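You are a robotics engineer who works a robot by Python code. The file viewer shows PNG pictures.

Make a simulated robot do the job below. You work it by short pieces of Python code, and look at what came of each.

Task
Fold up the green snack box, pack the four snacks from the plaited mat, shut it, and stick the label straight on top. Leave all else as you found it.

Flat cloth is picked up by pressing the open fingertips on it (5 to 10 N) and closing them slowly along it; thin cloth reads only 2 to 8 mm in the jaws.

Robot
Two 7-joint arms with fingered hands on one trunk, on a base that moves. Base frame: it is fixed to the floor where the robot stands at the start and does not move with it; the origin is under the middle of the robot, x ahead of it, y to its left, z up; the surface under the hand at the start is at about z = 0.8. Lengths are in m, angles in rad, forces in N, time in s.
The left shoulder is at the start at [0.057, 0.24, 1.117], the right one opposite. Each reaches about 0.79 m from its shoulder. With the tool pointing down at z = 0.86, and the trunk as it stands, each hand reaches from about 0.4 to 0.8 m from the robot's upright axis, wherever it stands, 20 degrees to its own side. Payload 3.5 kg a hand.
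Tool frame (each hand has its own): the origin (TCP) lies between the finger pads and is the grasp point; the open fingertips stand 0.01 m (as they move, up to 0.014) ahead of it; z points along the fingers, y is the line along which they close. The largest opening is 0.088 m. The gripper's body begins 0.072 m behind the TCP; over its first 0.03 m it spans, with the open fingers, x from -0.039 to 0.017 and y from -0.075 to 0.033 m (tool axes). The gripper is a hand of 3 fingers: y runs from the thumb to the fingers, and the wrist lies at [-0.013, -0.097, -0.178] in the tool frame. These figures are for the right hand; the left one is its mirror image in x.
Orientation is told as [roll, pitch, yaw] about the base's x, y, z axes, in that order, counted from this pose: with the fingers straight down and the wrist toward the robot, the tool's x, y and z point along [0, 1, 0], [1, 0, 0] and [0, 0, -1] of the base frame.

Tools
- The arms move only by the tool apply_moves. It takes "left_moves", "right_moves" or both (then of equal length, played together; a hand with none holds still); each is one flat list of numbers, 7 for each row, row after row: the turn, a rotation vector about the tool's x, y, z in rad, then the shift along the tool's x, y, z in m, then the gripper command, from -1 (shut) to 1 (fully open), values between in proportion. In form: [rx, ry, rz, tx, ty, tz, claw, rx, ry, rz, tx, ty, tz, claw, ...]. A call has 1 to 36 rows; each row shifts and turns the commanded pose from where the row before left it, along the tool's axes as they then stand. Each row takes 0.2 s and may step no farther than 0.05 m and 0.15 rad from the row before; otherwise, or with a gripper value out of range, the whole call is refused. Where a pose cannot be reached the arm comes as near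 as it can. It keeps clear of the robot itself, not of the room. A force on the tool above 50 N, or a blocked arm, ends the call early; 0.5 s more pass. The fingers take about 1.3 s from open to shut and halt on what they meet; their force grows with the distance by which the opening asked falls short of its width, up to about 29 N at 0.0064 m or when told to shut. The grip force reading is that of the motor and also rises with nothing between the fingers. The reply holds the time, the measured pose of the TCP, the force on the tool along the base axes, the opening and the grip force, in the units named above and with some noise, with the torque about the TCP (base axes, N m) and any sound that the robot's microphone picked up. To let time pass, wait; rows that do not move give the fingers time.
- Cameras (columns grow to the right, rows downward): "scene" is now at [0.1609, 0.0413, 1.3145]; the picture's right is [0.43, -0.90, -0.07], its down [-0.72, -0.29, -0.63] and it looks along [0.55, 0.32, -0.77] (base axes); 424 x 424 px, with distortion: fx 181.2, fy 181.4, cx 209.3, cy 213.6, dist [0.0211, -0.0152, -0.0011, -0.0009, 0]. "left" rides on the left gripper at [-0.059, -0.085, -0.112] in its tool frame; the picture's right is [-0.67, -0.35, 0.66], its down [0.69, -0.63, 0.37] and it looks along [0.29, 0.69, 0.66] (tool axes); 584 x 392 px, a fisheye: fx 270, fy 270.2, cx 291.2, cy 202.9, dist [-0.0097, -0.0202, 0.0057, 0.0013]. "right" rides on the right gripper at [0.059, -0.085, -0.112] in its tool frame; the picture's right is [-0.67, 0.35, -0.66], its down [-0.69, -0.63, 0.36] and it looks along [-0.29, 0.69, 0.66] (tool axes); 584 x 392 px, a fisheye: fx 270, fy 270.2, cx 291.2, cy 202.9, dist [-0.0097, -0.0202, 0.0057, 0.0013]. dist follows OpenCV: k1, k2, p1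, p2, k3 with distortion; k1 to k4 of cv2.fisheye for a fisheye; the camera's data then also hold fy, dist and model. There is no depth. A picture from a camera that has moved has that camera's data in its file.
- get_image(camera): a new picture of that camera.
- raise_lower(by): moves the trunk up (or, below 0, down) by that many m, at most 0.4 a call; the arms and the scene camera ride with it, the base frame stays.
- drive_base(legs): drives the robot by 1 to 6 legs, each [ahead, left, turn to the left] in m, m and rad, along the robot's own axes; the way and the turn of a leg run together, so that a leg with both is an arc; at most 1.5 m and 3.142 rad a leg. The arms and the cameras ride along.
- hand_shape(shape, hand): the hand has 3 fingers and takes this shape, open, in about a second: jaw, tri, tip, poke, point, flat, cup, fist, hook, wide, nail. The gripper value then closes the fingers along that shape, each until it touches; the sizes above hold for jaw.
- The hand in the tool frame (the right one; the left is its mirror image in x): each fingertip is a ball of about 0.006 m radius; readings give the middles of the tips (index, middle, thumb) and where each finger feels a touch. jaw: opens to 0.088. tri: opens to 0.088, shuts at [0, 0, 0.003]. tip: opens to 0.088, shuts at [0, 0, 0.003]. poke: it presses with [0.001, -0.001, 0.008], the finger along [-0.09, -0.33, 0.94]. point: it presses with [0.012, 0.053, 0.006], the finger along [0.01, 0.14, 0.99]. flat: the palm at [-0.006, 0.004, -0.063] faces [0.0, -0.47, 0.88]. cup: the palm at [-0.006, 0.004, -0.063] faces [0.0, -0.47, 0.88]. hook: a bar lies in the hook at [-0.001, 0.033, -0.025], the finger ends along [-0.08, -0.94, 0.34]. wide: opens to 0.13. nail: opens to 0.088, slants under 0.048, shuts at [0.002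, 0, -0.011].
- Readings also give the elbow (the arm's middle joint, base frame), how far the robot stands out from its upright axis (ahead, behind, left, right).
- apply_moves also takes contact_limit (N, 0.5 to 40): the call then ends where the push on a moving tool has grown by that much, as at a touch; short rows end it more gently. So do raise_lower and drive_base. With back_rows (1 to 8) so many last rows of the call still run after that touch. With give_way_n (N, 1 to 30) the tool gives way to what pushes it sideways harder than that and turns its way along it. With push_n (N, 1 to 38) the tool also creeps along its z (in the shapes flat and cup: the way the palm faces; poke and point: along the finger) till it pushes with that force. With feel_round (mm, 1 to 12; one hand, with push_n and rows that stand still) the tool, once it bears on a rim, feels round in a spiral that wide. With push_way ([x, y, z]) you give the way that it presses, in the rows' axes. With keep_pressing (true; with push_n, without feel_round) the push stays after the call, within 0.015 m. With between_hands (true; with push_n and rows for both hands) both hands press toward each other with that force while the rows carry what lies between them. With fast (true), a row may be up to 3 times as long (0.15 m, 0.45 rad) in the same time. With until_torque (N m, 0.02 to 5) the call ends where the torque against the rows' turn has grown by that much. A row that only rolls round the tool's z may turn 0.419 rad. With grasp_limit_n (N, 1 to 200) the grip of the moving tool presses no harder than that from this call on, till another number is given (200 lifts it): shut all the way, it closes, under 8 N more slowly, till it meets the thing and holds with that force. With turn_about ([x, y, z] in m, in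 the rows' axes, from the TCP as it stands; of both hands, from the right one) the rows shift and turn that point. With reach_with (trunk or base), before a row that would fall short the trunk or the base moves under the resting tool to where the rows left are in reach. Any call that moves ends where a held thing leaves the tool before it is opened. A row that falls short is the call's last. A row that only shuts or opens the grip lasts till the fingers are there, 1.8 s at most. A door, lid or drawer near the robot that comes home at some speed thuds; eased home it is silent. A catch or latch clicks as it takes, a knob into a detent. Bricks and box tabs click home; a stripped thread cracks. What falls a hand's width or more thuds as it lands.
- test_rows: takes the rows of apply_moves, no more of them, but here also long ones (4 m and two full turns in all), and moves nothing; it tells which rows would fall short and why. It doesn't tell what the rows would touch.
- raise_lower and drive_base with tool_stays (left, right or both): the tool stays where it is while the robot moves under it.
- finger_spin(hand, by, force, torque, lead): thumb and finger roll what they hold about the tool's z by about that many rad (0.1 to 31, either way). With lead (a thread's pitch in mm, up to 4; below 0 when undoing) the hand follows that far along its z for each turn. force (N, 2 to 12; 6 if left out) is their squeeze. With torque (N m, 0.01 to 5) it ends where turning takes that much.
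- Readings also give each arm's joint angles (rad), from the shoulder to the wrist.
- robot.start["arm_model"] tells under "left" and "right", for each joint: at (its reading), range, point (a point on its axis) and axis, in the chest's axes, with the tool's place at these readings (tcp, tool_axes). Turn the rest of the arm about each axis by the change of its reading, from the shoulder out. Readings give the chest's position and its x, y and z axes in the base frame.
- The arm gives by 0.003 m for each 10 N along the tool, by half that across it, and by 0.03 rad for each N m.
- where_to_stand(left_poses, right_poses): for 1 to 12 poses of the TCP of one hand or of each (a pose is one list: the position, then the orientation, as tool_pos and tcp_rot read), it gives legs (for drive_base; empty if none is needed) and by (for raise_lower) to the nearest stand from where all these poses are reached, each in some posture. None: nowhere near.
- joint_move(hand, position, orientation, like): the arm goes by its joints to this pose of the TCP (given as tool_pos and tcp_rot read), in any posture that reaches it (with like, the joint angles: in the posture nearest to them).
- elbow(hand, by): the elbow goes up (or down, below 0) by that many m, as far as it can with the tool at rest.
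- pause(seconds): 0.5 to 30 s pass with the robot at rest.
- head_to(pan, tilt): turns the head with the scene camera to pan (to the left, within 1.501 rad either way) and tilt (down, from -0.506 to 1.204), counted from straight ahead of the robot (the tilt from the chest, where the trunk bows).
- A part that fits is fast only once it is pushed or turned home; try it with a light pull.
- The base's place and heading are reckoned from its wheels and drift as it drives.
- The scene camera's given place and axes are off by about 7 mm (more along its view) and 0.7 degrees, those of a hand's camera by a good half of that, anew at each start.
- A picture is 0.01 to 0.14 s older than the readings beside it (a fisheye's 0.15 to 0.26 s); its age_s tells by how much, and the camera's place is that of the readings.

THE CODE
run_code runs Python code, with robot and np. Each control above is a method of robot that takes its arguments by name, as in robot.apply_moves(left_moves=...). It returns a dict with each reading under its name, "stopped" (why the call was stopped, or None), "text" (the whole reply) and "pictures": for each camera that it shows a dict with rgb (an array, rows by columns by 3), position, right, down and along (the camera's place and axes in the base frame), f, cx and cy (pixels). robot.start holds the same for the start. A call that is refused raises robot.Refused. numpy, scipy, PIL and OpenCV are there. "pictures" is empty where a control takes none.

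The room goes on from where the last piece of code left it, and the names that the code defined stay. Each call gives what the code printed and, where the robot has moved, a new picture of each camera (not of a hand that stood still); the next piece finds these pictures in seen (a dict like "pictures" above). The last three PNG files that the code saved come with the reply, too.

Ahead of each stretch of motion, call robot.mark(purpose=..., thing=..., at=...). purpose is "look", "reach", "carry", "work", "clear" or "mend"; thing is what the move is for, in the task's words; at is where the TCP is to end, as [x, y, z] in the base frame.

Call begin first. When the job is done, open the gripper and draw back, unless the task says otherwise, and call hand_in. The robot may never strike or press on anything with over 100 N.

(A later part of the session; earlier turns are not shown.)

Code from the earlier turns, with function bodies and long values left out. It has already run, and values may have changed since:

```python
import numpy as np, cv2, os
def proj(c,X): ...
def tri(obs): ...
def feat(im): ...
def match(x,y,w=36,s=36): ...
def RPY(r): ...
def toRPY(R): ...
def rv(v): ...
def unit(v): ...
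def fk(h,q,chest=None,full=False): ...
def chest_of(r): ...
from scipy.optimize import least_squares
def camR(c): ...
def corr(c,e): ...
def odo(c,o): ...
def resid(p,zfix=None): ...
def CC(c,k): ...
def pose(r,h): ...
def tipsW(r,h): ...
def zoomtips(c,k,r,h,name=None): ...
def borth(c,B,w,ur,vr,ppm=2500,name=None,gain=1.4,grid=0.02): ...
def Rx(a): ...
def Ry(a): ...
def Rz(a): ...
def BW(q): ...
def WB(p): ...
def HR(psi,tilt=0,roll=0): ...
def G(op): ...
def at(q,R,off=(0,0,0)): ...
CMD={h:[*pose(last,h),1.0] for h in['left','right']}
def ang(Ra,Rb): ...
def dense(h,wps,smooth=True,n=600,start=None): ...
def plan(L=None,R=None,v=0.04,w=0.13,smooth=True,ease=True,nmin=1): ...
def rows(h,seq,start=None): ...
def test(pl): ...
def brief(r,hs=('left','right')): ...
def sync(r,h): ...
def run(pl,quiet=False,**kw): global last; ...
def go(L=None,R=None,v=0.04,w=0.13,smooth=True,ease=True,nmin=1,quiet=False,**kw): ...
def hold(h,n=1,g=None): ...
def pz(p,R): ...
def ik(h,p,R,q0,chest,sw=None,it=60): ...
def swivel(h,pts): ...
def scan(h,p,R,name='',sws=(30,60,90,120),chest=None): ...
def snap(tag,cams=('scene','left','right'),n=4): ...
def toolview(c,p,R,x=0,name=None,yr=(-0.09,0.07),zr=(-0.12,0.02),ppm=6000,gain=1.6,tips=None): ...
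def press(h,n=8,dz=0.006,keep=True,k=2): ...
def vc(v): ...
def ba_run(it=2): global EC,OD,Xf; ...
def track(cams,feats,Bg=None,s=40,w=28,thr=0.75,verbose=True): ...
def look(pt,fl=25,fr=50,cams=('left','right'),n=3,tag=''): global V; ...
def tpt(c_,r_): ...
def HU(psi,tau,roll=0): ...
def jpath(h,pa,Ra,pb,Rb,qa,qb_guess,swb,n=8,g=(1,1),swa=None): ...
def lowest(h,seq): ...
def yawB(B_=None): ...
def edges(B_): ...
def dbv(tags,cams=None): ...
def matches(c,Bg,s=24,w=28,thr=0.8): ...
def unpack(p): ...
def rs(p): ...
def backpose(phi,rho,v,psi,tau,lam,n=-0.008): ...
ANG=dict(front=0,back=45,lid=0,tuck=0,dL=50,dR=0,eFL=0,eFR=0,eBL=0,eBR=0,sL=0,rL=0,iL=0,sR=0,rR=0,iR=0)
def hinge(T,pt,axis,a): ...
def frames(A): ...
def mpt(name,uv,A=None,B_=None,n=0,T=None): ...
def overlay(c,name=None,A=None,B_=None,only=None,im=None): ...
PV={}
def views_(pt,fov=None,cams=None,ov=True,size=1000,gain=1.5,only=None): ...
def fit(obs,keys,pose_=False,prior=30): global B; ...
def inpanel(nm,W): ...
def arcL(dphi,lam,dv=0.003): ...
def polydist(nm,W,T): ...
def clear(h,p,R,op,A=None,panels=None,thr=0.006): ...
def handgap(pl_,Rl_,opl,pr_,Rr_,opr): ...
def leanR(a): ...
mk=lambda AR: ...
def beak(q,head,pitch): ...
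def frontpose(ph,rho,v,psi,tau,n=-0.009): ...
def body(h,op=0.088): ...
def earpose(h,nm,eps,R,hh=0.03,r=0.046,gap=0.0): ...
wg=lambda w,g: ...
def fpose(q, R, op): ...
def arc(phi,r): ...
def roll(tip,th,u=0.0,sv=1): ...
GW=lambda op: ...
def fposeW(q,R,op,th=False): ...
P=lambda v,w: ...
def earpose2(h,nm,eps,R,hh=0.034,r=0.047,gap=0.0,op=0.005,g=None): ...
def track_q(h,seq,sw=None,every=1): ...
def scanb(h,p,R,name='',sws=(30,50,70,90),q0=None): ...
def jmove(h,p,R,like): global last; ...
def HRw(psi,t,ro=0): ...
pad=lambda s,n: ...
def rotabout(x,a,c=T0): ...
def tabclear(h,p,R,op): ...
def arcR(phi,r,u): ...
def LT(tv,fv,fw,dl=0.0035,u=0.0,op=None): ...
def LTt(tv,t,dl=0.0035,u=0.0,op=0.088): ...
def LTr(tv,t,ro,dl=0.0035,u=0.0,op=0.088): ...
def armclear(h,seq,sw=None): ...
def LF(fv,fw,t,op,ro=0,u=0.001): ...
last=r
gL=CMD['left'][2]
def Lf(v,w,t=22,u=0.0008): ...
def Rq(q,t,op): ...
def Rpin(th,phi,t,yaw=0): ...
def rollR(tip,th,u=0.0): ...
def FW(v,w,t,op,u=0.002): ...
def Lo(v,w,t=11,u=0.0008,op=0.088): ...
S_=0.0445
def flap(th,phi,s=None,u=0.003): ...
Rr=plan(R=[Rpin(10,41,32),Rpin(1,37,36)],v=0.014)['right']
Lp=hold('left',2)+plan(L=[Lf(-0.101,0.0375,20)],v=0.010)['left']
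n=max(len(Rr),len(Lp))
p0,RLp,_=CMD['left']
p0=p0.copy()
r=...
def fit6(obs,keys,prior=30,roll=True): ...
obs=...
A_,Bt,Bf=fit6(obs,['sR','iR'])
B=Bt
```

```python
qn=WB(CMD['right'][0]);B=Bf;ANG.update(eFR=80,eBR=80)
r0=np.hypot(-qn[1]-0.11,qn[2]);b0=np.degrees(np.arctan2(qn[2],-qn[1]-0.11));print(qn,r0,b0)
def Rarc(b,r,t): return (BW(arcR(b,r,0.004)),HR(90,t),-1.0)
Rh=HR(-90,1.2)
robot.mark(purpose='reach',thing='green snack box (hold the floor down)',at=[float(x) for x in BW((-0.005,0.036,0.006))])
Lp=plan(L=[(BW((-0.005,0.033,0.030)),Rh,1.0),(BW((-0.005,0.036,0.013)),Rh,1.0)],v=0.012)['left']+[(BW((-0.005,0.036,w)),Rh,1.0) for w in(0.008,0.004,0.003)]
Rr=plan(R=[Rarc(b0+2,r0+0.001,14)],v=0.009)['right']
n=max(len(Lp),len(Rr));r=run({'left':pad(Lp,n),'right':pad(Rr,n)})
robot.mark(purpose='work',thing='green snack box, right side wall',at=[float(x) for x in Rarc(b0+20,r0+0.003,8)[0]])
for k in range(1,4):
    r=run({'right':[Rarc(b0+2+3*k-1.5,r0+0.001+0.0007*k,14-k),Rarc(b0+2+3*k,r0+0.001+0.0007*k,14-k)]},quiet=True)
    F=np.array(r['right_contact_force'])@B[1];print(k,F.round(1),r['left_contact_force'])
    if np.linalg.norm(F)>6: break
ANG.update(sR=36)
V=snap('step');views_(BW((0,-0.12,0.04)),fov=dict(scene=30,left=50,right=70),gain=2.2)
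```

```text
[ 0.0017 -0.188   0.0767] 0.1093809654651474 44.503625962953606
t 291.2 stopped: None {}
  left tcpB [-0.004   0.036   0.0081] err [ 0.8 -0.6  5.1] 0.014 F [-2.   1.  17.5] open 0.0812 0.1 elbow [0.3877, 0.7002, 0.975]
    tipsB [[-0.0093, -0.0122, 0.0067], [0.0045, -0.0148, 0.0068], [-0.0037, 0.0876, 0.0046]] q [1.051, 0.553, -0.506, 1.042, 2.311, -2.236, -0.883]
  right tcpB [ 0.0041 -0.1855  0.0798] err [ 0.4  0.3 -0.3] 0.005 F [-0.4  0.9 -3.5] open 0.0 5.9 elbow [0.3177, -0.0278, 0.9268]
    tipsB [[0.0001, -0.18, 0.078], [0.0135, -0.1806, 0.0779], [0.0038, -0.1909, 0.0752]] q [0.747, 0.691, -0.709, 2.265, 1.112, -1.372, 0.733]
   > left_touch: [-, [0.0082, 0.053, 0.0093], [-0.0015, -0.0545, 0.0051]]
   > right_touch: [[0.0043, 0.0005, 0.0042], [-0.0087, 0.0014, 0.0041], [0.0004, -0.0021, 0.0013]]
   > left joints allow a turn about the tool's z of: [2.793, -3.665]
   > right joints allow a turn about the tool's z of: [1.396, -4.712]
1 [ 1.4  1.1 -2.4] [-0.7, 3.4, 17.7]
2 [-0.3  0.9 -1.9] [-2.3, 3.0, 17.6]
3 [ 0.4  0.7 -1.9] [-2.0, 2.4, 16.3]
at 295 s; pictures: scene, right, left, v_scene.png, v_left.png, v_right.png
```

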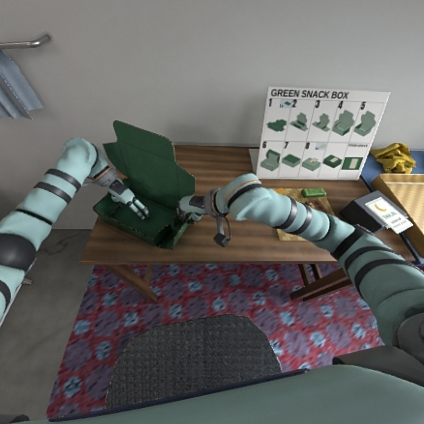

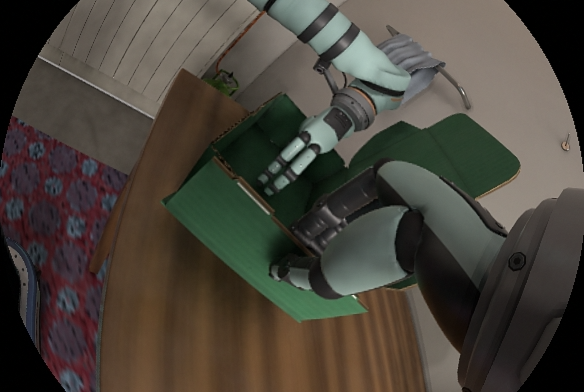

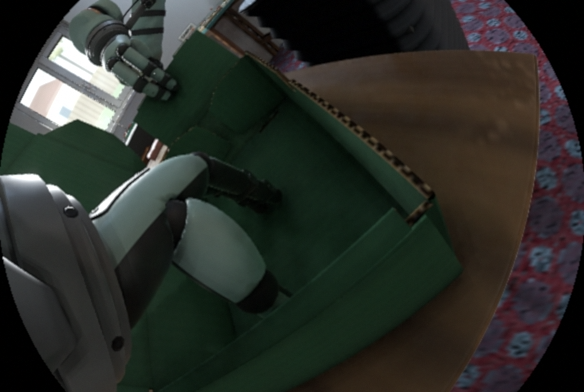

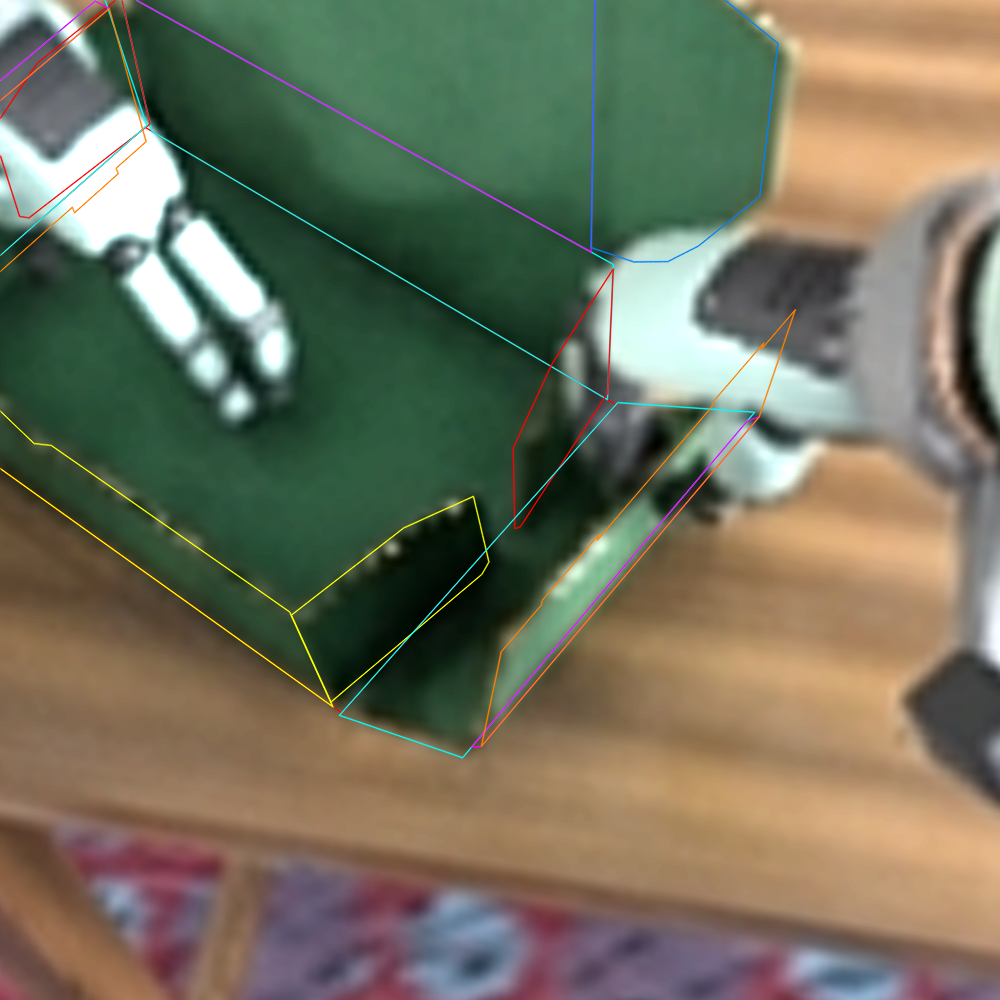

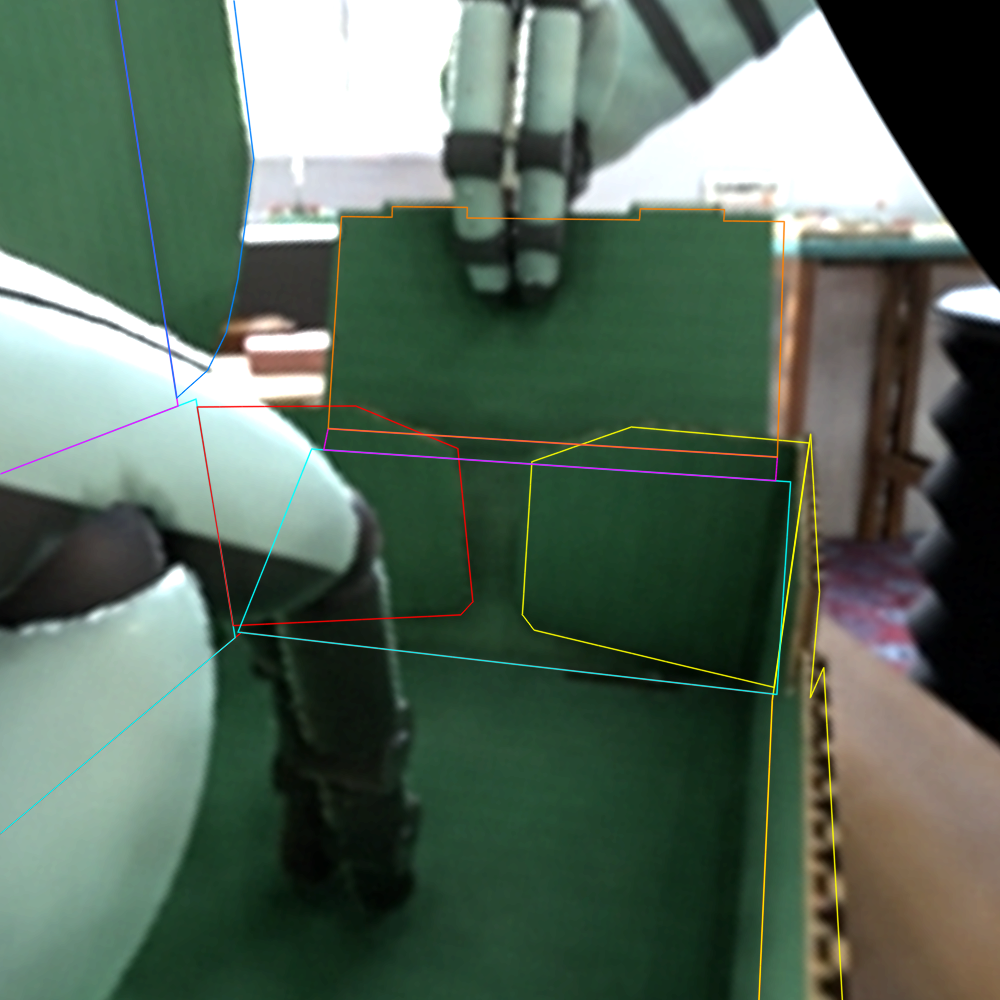

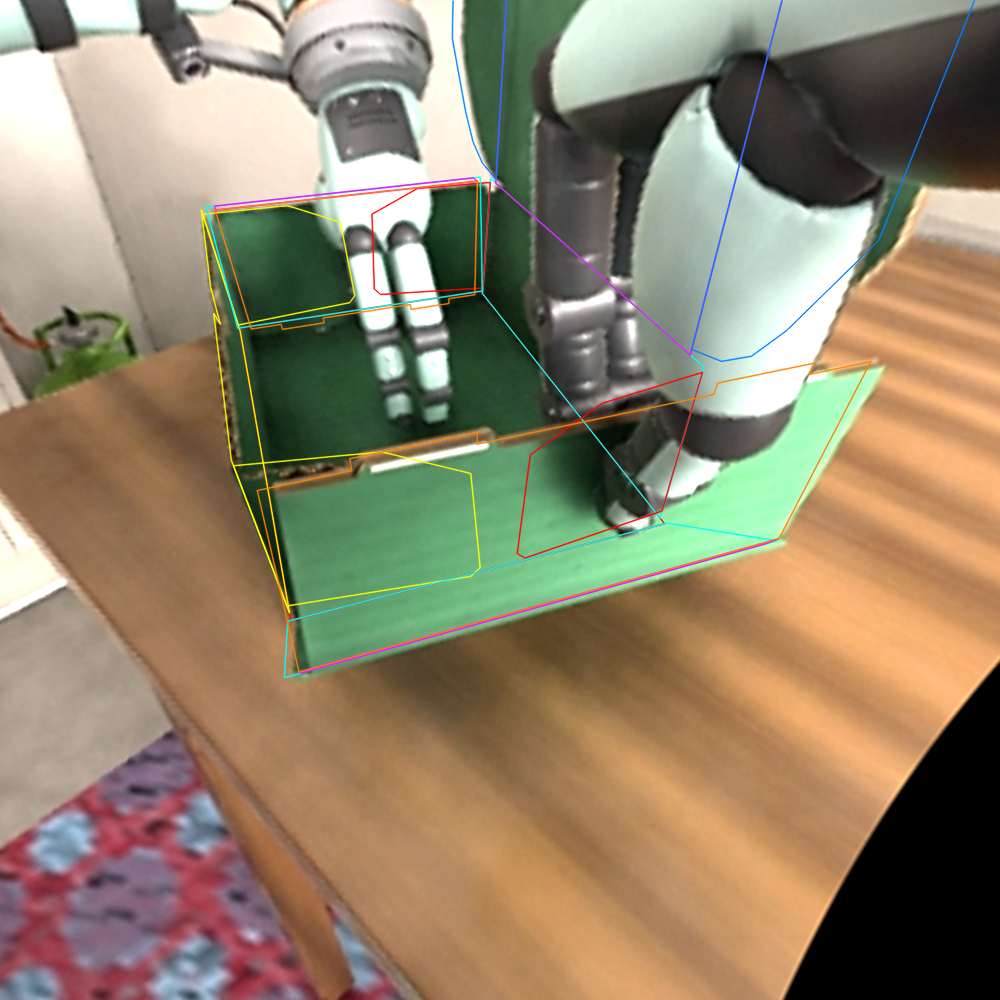

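```python
wp=[Rarc(70,0.1125,6),Rarc(85,0.1125,0),Rarc(100,0.1125,-6),Rarc(111,0.112,-10)]
pl=plan(R=wp,v=0.018);test(pl);pa,Ra=pose(last,'left');print(handgap(pa,Ra,0.088,wp[-1][0],wp[-1][1],0.003),clear('right',wp[-1][0],wp[-1][1],0.003,panels=['lid','dR','tuck'],thr=0.02))
robot.mark(purpose='work',thing='green snack box, right side wall',at=[float(x) for x in wp[-1][0]])
r=run(pl);brief(r,('left',))
ANG.update(sR=90,rR=19,iR=19,eFR=90,eBR=90)
V=snap('up90');views_(BW((0,-0.10,0.05)),fov=dict(scene=30,left=60,right=70),gain=2.2)
```

```text
every row is in reach
right fingertips at the last pose, as now bent (base frame): [[0.539, 0.448, 0.902], [0.55, 0.441, 0.901], [0.536, 0.436, 0.904]]
mProx-mDIP 56 []
t 299.3 stopped: None {}
  right tcpB [ 0.0048 -0.0725  0.1041] err [-0.8 -2.6 -0.5] 0.001 F [-0.6 -4.8 -0.7] open 0.0006 5.8 elbow [0.4274, 0.1206, 1.0196]
    tipsB [[-0.0001, -0.0671, 0.1006], [0.0144, -0.0683, 0.0995], [0.0051, -0.0824, 0.1025]] q [1.325, 0.354, -0.894, 1.609, 1.541, -1.745, 0.894]
   > left_touch: [-, [0.0085, 0.0517, 0.0105], [-0.0026, -0.0551, 0.0056]]
   > right_touch: [[0.006, 0.009, -0.0094], [-0.0101, 0.0011, 0.0007], [0.0002, -0.0059, 0.0047]]
   > right joints allow a turn about the tool's z of: [1.745, -1.571]
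t 299.3 stopped: None {}
  left tcpB [-0.0036  0.0346  0.0096] err [ 0.3 -2.   6.6] 0.016 F [-2.3  1.8 18.4] open 0.0785 0.1 elbow [0.3877, 0.7002, 0.975]
    tipsB [[-0.0092, -0.0136, 0.0082], [0.006, -0.0158, 0.0083], [-0.0029, 0.0847, 0.0074]] q [1.052, 0.553, -0.508, 1.04, 2.316, -2.239, -0.885]
   > left_touch: [-, [0.0085, 0.0517, 0.0105], [-0.0026, -0.0551, 0.0056]]
   > right_touch: [[0.006, 0.009, -0.0094], [-0.0101, 0.0011, 0.0007], [0.0002, -0.0059, 0.0047]]
   > right joints allow a turn about the tool's z of: [1.745, -1.571]
at 300 s; pictures: scene, right, v_scene.png, v_left.png, v_right.png
```

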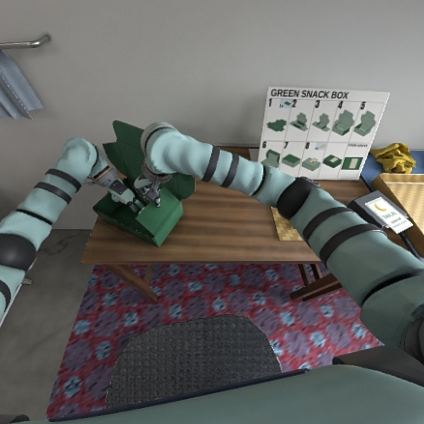

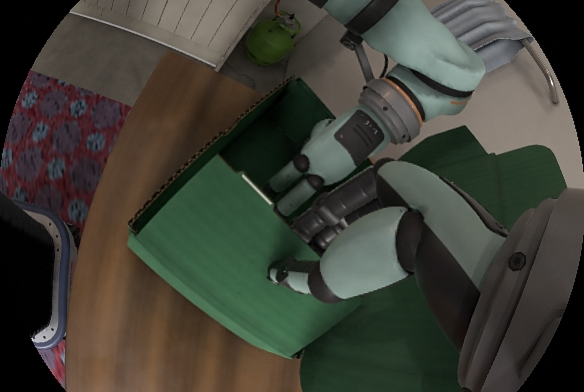

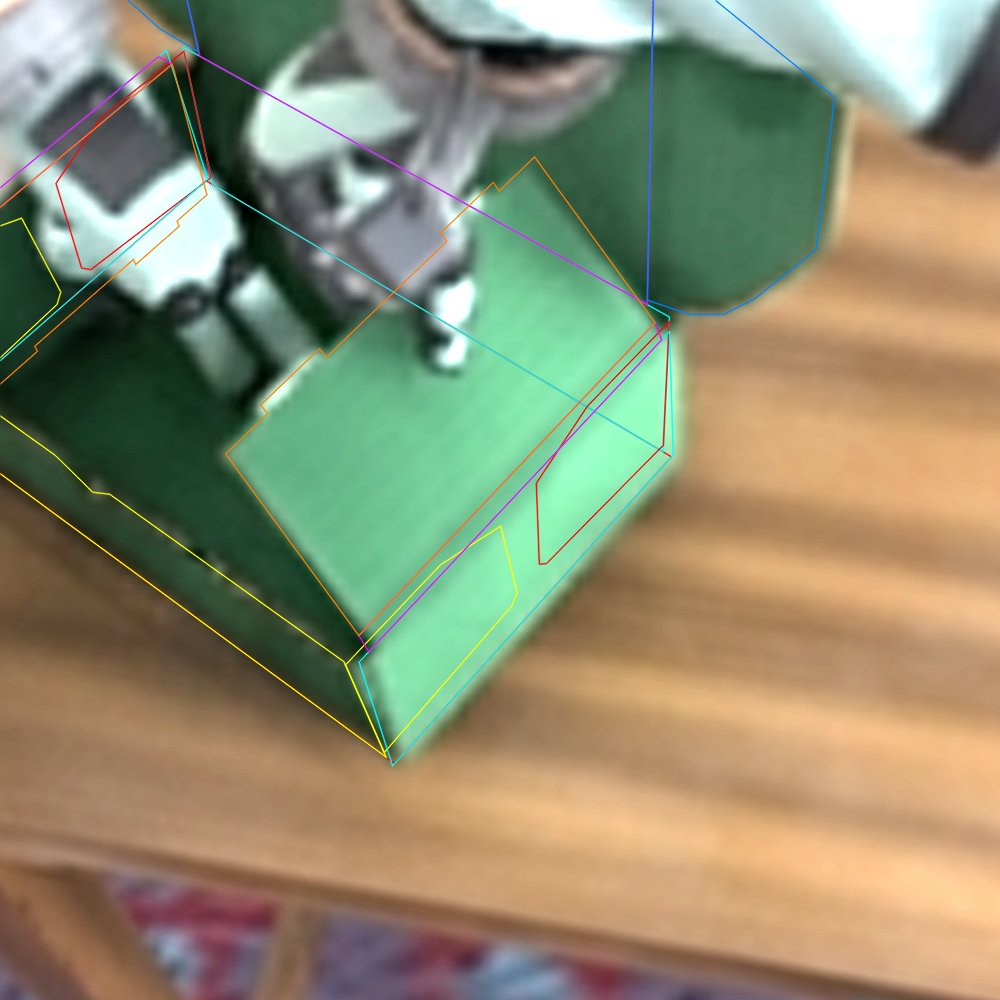

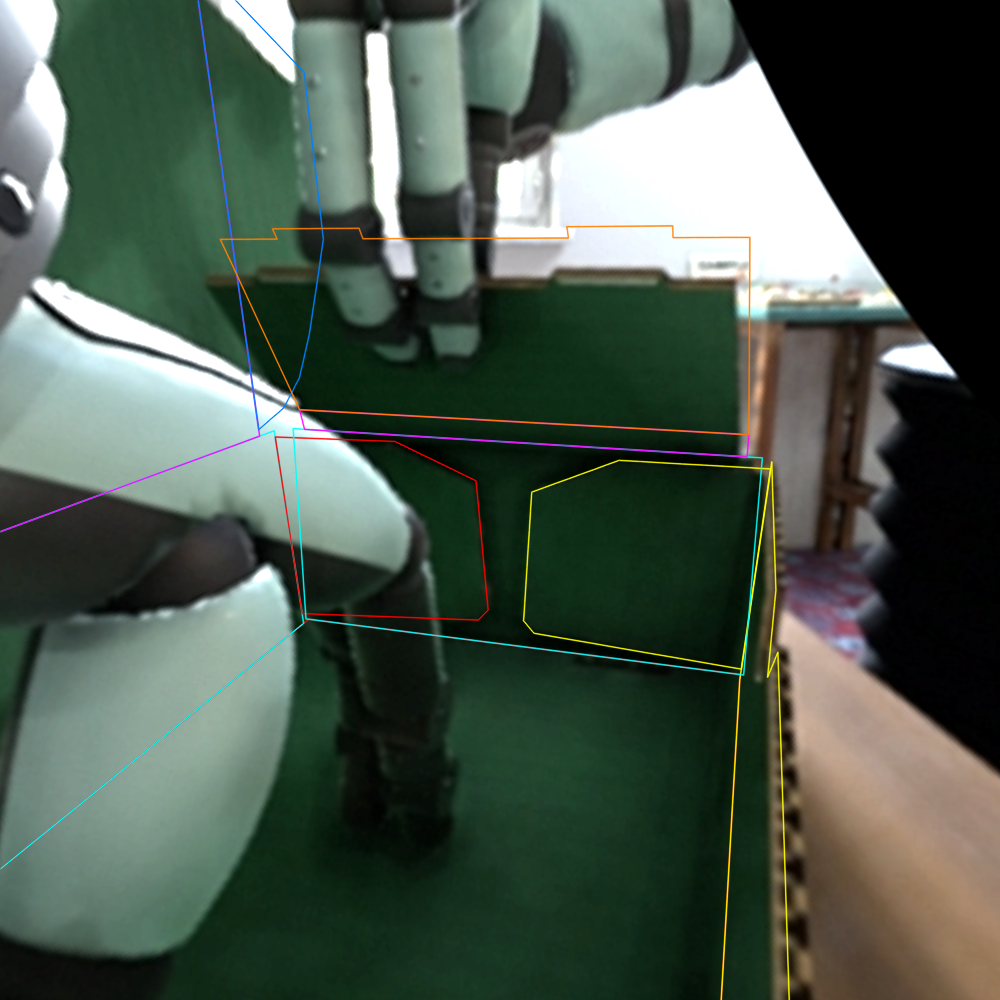

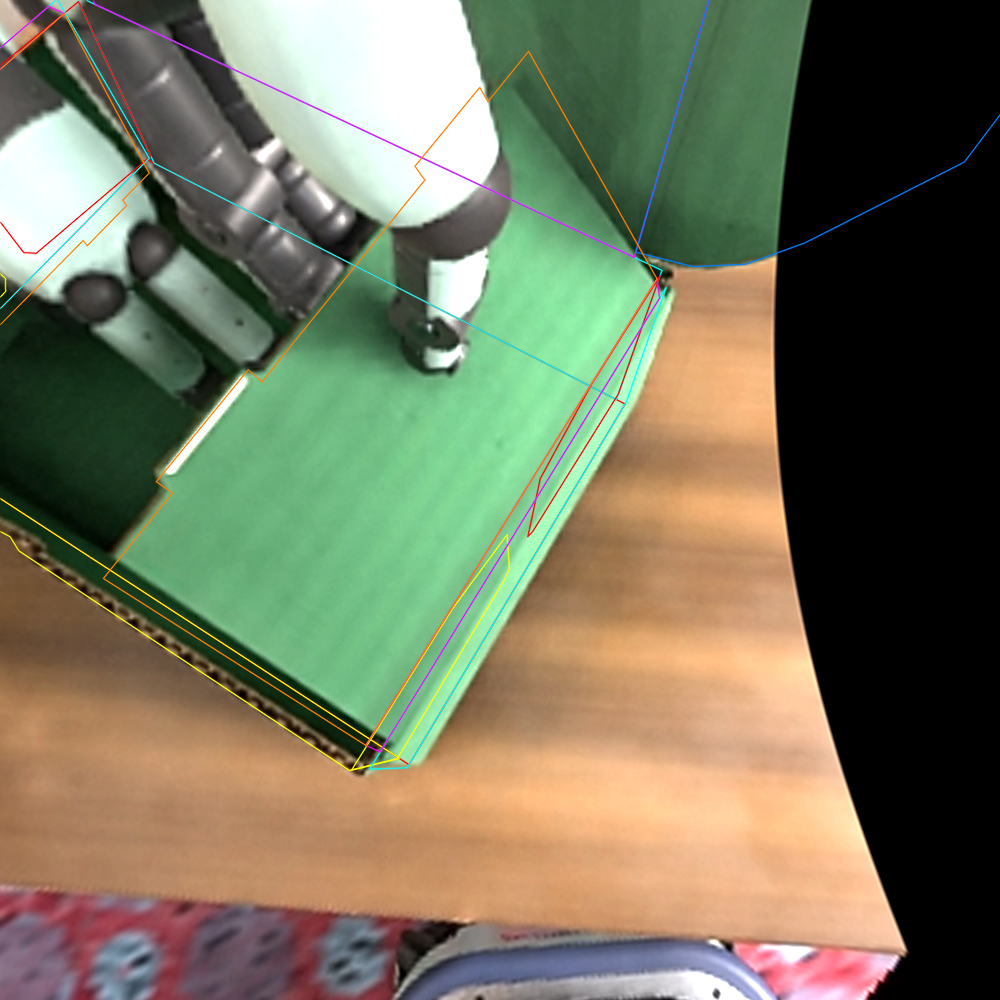

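```python
def TW(v,w,t,op,u=0.002): return fposeW((u,-v,w),HR(90,t),op,th=True)
back=plan(R=[Rarc(88,0.1115,0),Rarc(70,0.111,8),Rarc(58,0.110,14)],v=0.026)['right']
s0=list(CMD['right']);CMD['right']=[back[-1][0],back[-1][1],GW(0.018)]
wp=[TW(0.198,0.074,32,0.05),TW(0.198,0.040,50,0.082),TW(0.182,0.022,57,0.092)]
nx=plan(R=wp,v=0.022)['right'];CMD['right']=s0
ANG.update(sR=34,rR=22,iR=23,eFR=82,eBR=82)
for p,R,g in nx: print(np.round(WB(p),3),clear('right',p,R,(g+1)*0.065,thr=0.003),tabclear('right',p,R,(g+1)*0.065))
robot.mark(purpose='reach',thing='green snack box, right outer wall',at=[float(x) for x in wp[-1][0]])
r=run({'right':back+[(back[-1][0],back[-1][1],GW(0.018))]+nx},grasp_limit_n=8)
V=snap('under');views_(BW((0,-0.14,0.04)),fov=dict(scene=30,left=50,right=80),gain=2.2)
```

```text
[ 0.004 -0.17   0.093] ['thumb/iR 1'] thumb 83
[ 0.003 -0.172  0.093] [] thumb 79
[ 0.002 -0.173  0.093] [] thumb 72
[ 0.002 -0.173  0.09 ] [] thumb 63
[ 0.002 -0.171  0.083] [] thumb 49
[ 0.002 -0.167  0.075] [] thumb 32
[ 0.002 -0.159  0.069] [] thumb 22
[ 0.002 -0.154  0.066] [] thumb 18
t 305.0 stopped: None {}
  right tcpB [ 0.0031 -0.1562  0.0662] err [-0.2 -2.1  0.2] 0.006 F [-0.6 -1.5 -0.3] open 0.0822 0.0 elbow [0.2101, -0.0313, 0.8645]
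    tipsB [[-0.002, -0.127, 0.106], [0.0128, -0.1265, 0.1062], [0.0031, -0.1816, 0.0249]] q [0.365, 0.628, -0.728, 2.056, 0.616, -0.094, 0.016]
   > left_touch: [-, [0.0084, 0.0523, 0.0086], [-0.0027, -0.0543, 0.0054]]
   > right joints allow a turn about the tool's z of: [0.698, -3.142]
at 306 s; pictures: scene, right, v_scene.png, v_left.png, v_right.png
```

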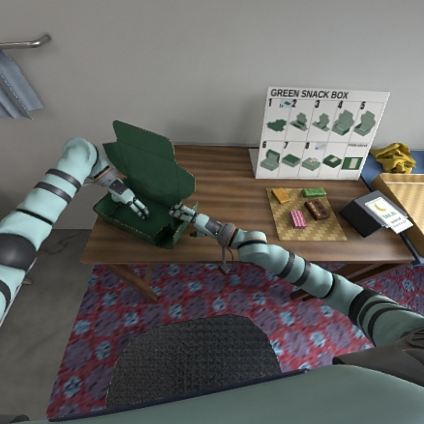

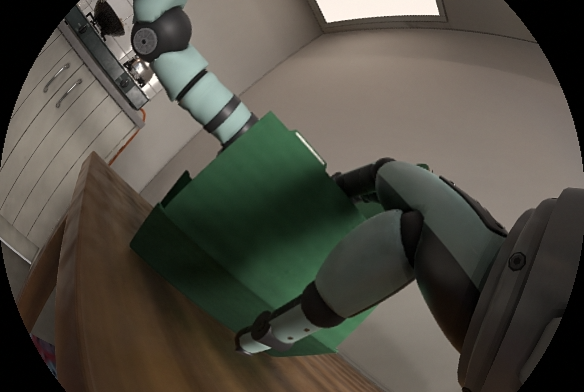

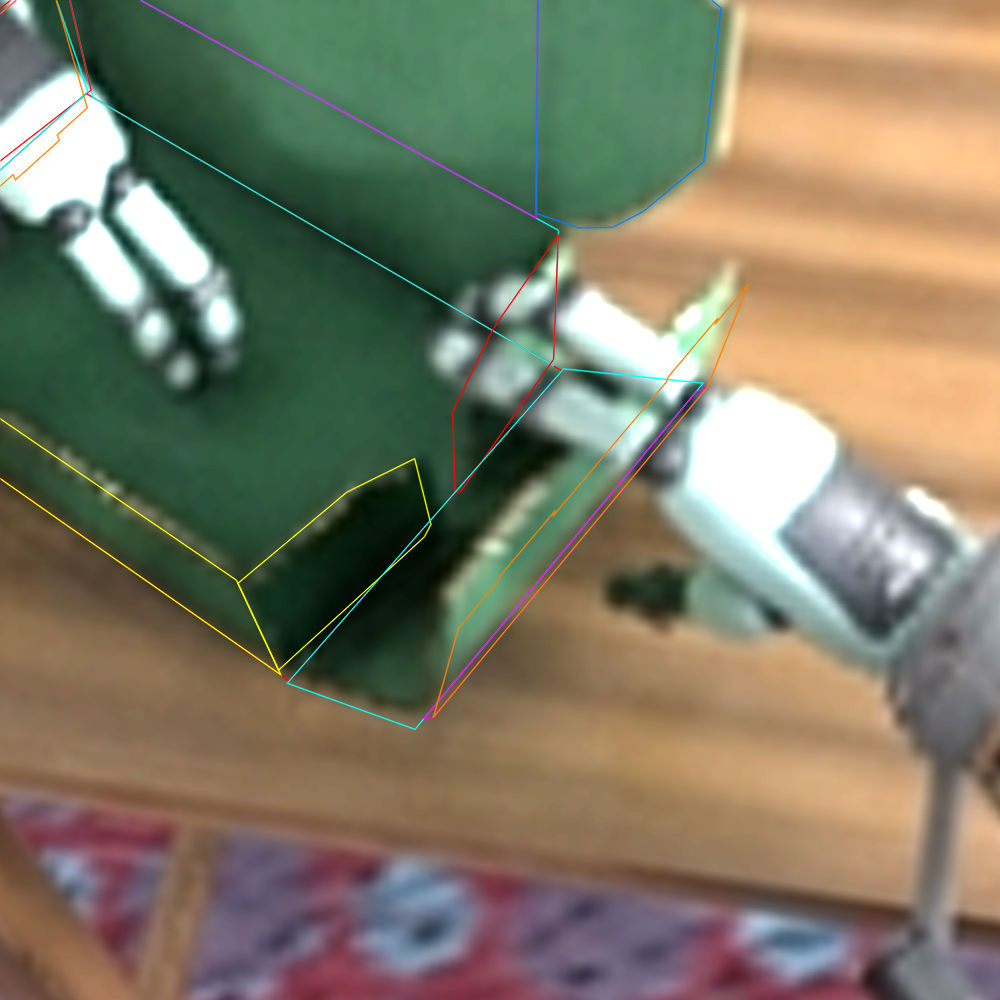

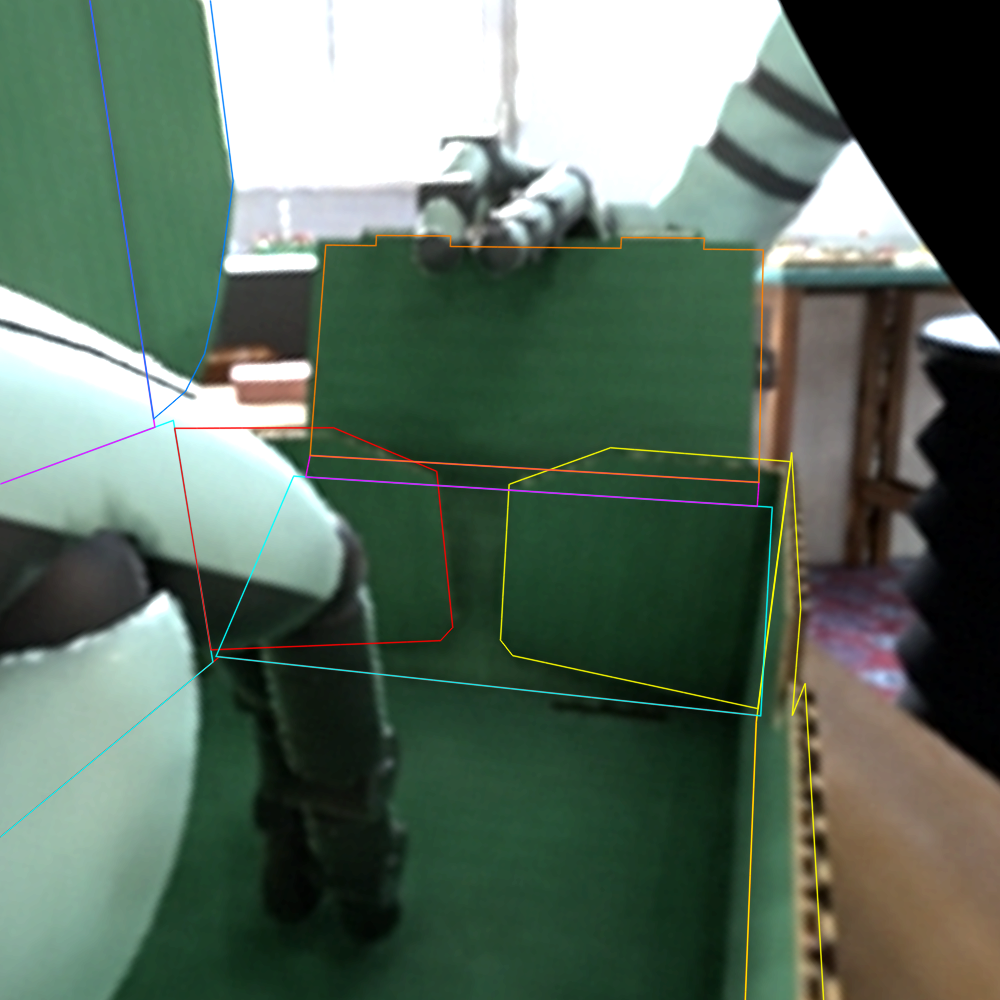

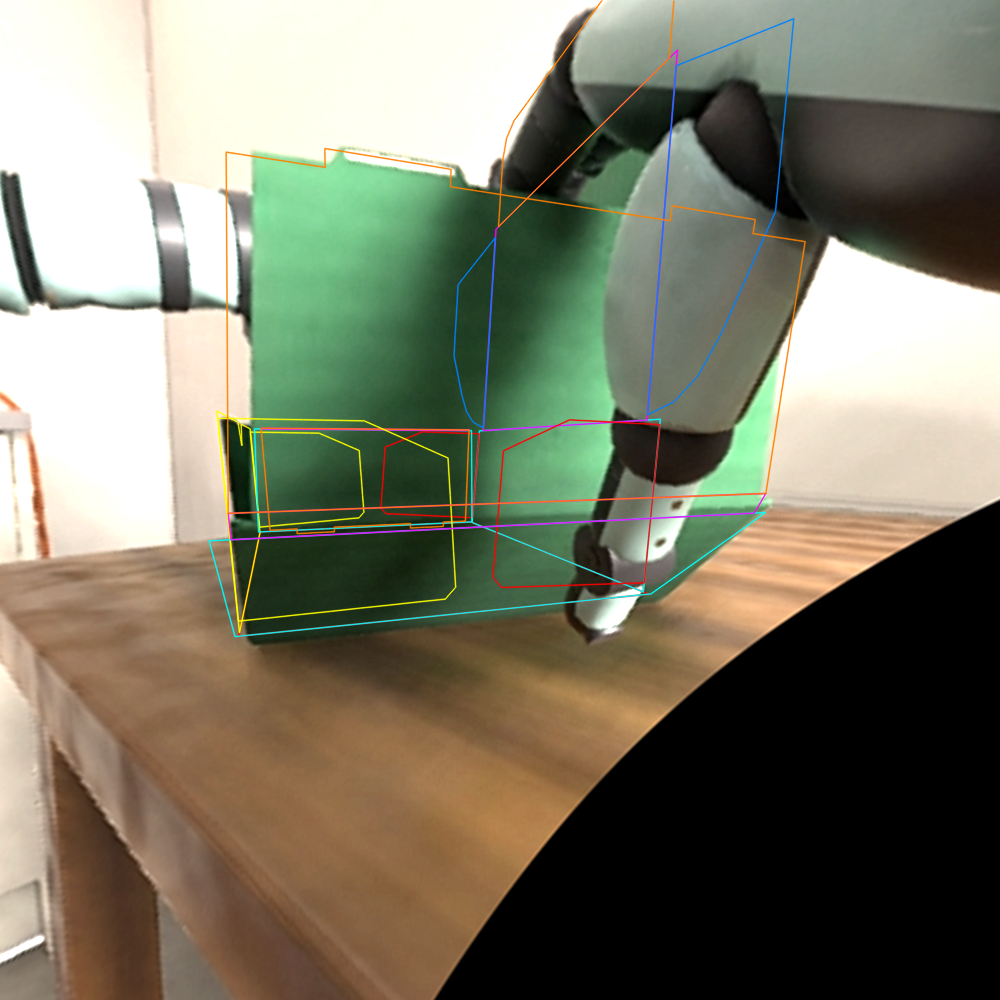

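```python
obs=[('left','iR',(-0.064,-0.2455),(756,241)),('left','iR',(0.064,-0.2455),(319,239)),('left','base',(-0.022,-0.103),(553,705)),('left','base',(-0.051,-0.103),(668,717)),
('right','iR',(-0.064,-0.2455),(252,153)),('right','iR',(-0.048,-0.2485),(343,148)),('right','iR',(-0.025,-0.2485),(460,167)),('right','sR',(-0.071,-0.175),(232,518)),('right','sR',(0.071,-0.175),(769,505)),('right','base',(-0.071,-0.11),(248,641)),('scene','front',(-0.135,-0.1065),(242,584))]
fit(obs,['sR','iR'],pose_=True)
wp=[TW(0.163,0.028,58,0.100),TW(0.148,0.043,58,0.104),TW(0.134,0.052,58,0.104),TW(0.1215,0.054,58,0.100),rollR((0.082,0.112),(0.1205,0.052)),rollR((0.078,0.096),(0.120,0.049)),rollR((0.072,0.086),(0.1195,0.045)),rollR((0.073,0.073),(0.119,0.040))]
pl=plan(R=wp,v=0.013,w=0.08);pa,Ra=pose(last,'left');print(len(pl['right']),[round((g+1)*0.065,3) for p,R,g in pl['right']]);print([handgap(pa,Ra,0.088,p,R,(g+1)*0.065) for p,R,g in pl['right'][::2]]);test(pl)
robot.mark(purpose='work',thing='green snack box, right side wall',at=[float(x) for x in wp[-1][0]])
r=run(pl,grasp_limit_n=200);brief(r,('left',))
ANG.update(sR=88,rR=46,iR=46,eFR=90,eBR=90)
V=snap('horiz');views_(BW((0,-0.09,0.05)),fov=dict(scene=30,left=60,right=80),gain=2.2)
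```

```text
{'sR': np.float64(35.6), 'iR': np.float64(23.6)} [0.5757 0.503  0.802 ] -33.18 res mm [1.2 2.8 2.  0.6 1.9 0.9 0.3 3.8 0.4 2.5 1.8]
15 [0.094, 0.098, 0.101, 0.103, 0.104, 0.104, 0.092, 0.075, 0.058, 0.054, 0.051, 0.051, 0.049, 0.046, 0.045]
['mPIP-mid 102', 'mPIP-mid 93', 'mProx-mid 94', 'mMCP-mid 81', 'mPIP-mid 72', 'mPIP-mid 59', 'mPIP-mid 47', 'mPIP-mid 44']
every row is in reach
right fingertips at the last pose, as now bent (base frame): [[0.543, 0.458, 0.888], [0.556, 0.451, 0.888], [0.501, 0.384, 0.829]]
t 311.7 stopped: None {}
  right tcpB [ 0.0025 -0.1012  0.0626] err [-1.7 -3.4  4.1] 0.008 F [-0.1 -7.  10.6] open 0.0596 14.8 elbow [0.2831, 0.0286, 0.8708]
    tipsB [[-0.0024, -0.0768, 0.0763], [0.0117, -0.078, 0.0752], [0.0026, -0.1379, 0.0348]] q [0.6, 0.452, -0.695, 2.0, 0.778, -0.805, 0.305]
   > left_touch: [-, [0.0083, 0.0513, 0.0105], [-0.0031, -0.054, 0.0051]]
   > right_touch: [[0.0079, 0.025, -0.051], -, [0.0009, -0.0377, -0.0193]]
   > right joints allow a turn about the tool's z of: [0.698, -0.524]
t 311.7 stopped: None {}
  left tcpB [-0.0033  0.034   0.0089] err [-0.5 -2.8  5.9] 0.011 F [ 0.6  3.  17.4] open 0.0779 0.0 elbow [0.3854, 0.6969, 0.9769]
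    tipsB [[-0.0094, -0.0141, 0.0074], [0.0048, -0.0152, 0.0075], [-0.0016, 0.0828, 0.0073]] q [1.054, 0.55, -0.506, 1.031, 2.309, -2.236, -0.888]
   > left_touch: [-, [0.0083, 0.0513, 0.0105], [-0.0031, -0.054, 0.0051]]
   > right_touch: [[0.0079, 0.025, -0.051], -, [0.0009, -0.0377, -0.0193]]
   > right joints allow a turn about the tool's z of: [0.698, -0.524]
at 313 s; pictures: scene, right, v_scene.png, v_left.png, v_right.png
```

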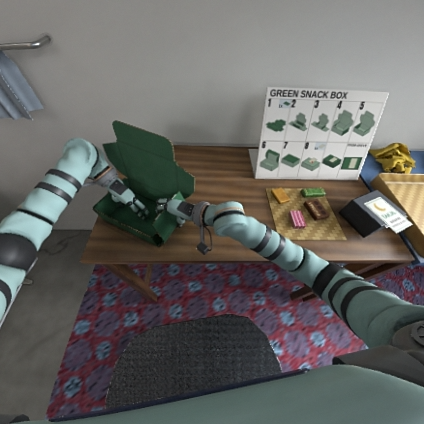

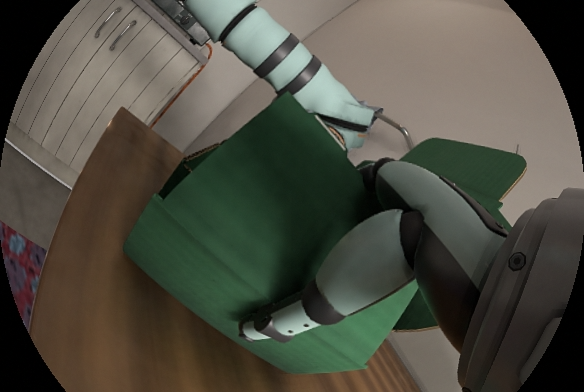

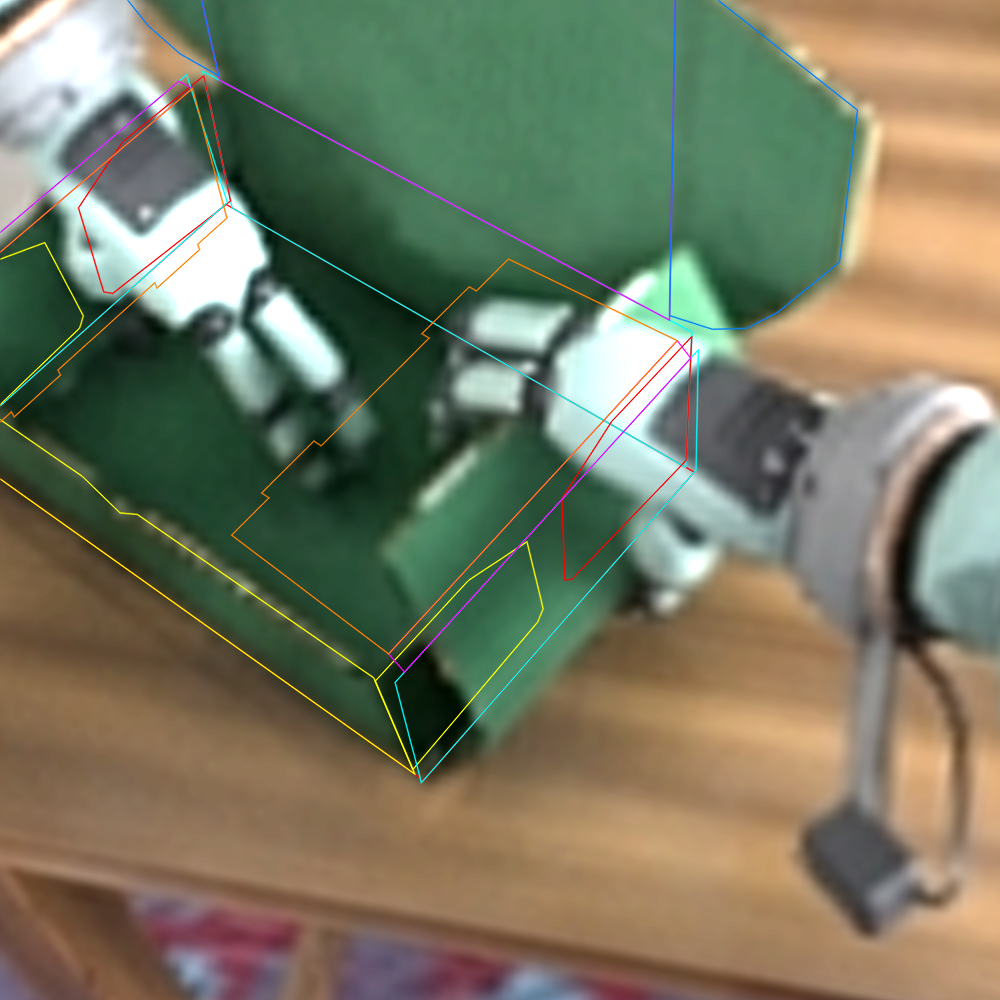

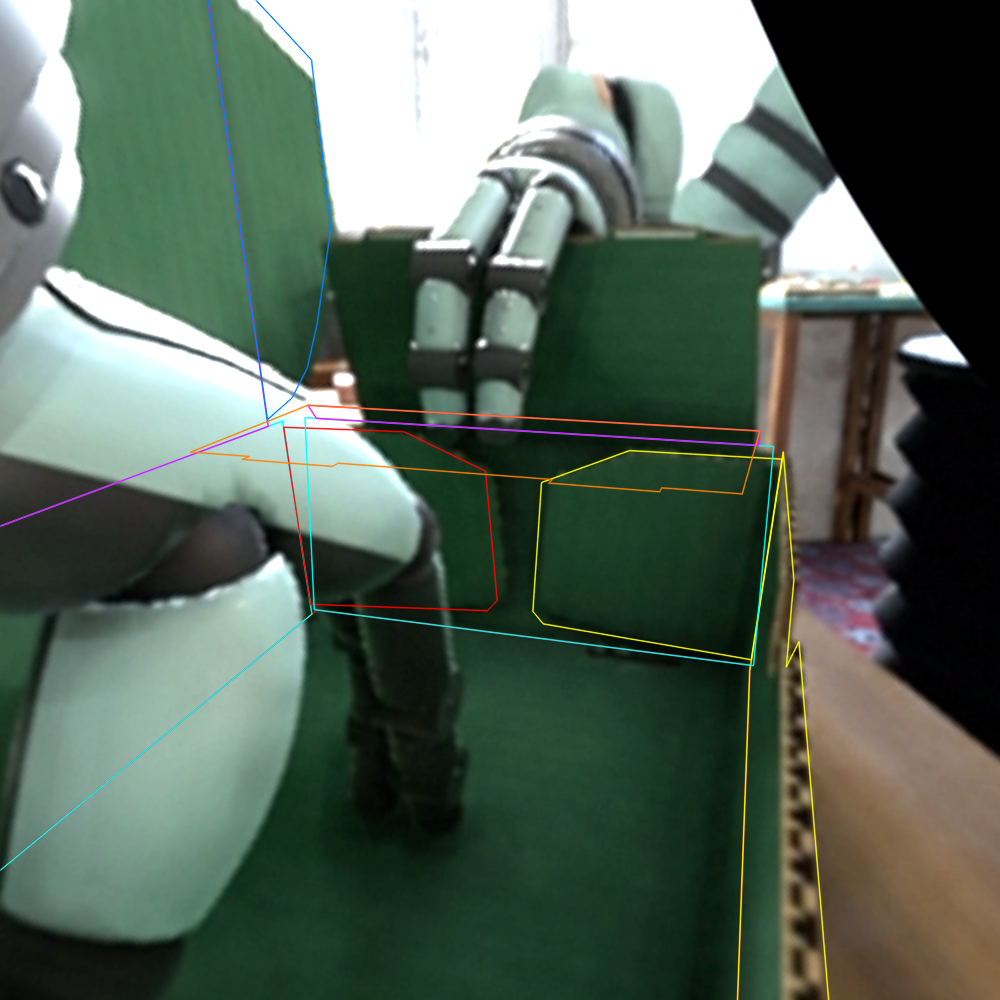

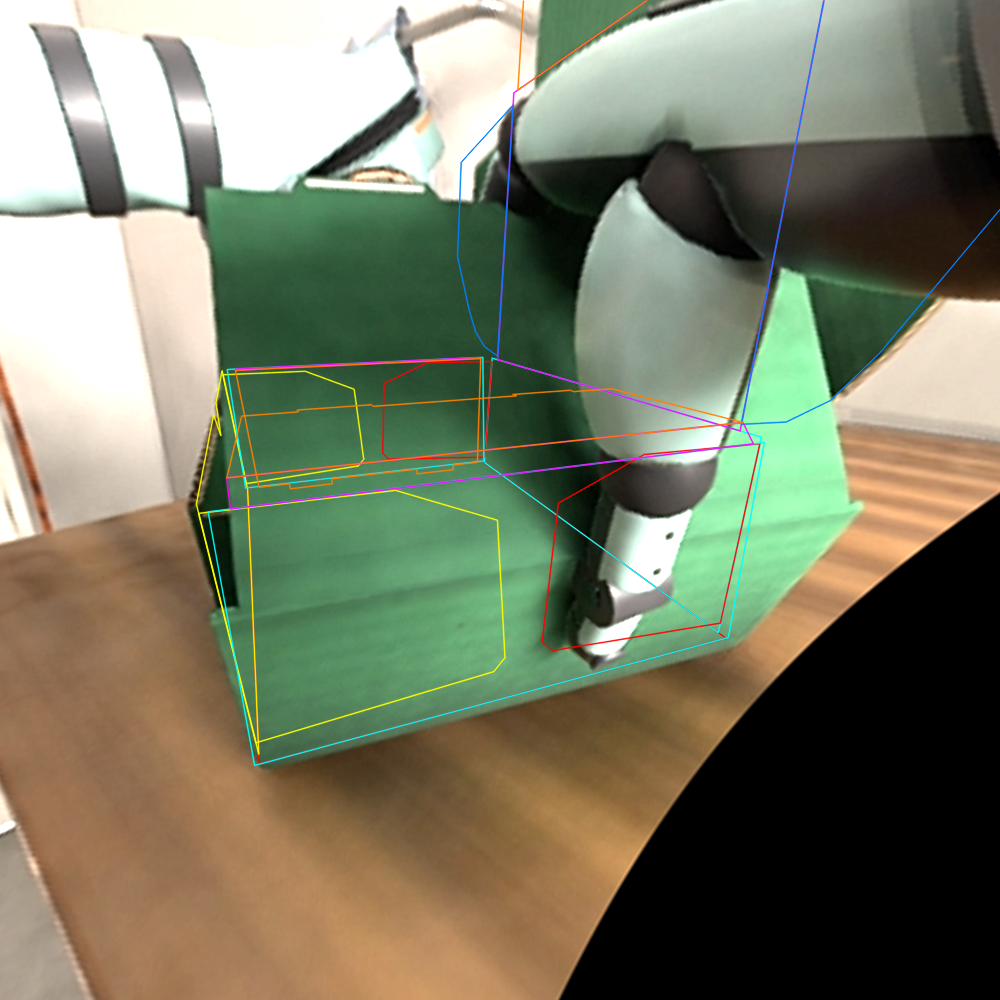

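```python
wp=[TW(0.142,0.045,48,0.085),TW(0.136,0.051,57,0.116),TW(0.1215,0.054,60,0.116)]
pl=plan(R=wp,v=0.014,w=0.09);print([round((g+1)*0.065,3) for p,R,g in pl['right']])
robot.mark(purpose='mend',thing='green snack box, right side wall',at=[float(x) for x in wp[-1][0]])
r=run(pl);brief(r,('left',))
ANG.update(sR=86,rR=23,iR=23)
V=snap('up2');views_(BW((0,-0.09,0.07)),fov=dict(scene=30,left=60,right=80),gain=2.2)
```

```text
[0.05, 0.064, 0.078, 0.093, 0.107, 0.116, 0.116, 0.116]
t 315.1 stopped: None {}
  right tcpB [ 0.002  -0.0847  0.1054] err [-0.5 -0.8 -0.7] 0.005 F [-0.8  0.1  0.6] open 0.1156 0.1 elbow [0.2624, 0.0298, 0.8596]
    tipsB [[-0.0028, -0.0576, 0.1615], [0.0126, -0.0576, 0.1634], [0.0097, -0.1326, 0.0525]] q [0.529, 0.442, -0.712, 1.927, 0.649, -0.182, 0.024]
   > left_touch: [-, [0.0077, 0.0523, 0.0094], [-0.003, -0.0528, 0.0064]]
   > right_touch: [-, -, [-0.0081, -0.0583, -0.0145]]
   > right joints allow a turn about the tool's z of: [0.524, -3.142]
t 315.1 stopped: None {}
  left tcpB [-0.0023  0.0356  0.0085] err [ 1.2 -2.   5.5] 0.01 F [-0.8  1.2 17.3] open 0.0769 0.1 elbow [0.3861, 0.6999, 0.9791]
    tipsB [[-0.0085, -0.0125, 0.0067], [0.0051, -0.0141, 0.0068], [-0.0013, 0.0834, 0.0071]] q [1.054, 0.553, -0.508, 1.04, 2.307, -2.236, -0.883]
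   > left_touch: [-, [0.0077, 0.0523, 0.0094], [-0.003, -0.0528, 0.0064]]
   > right_touch: [-, -, [-0.0081, -0.0583, -0.0145]]
   > right joints allow a turn about the tool's z of: [0.524, -3.142]
at 316 s; pictures: scene, right, v_scene.png, v_left.png, v_right.png
```

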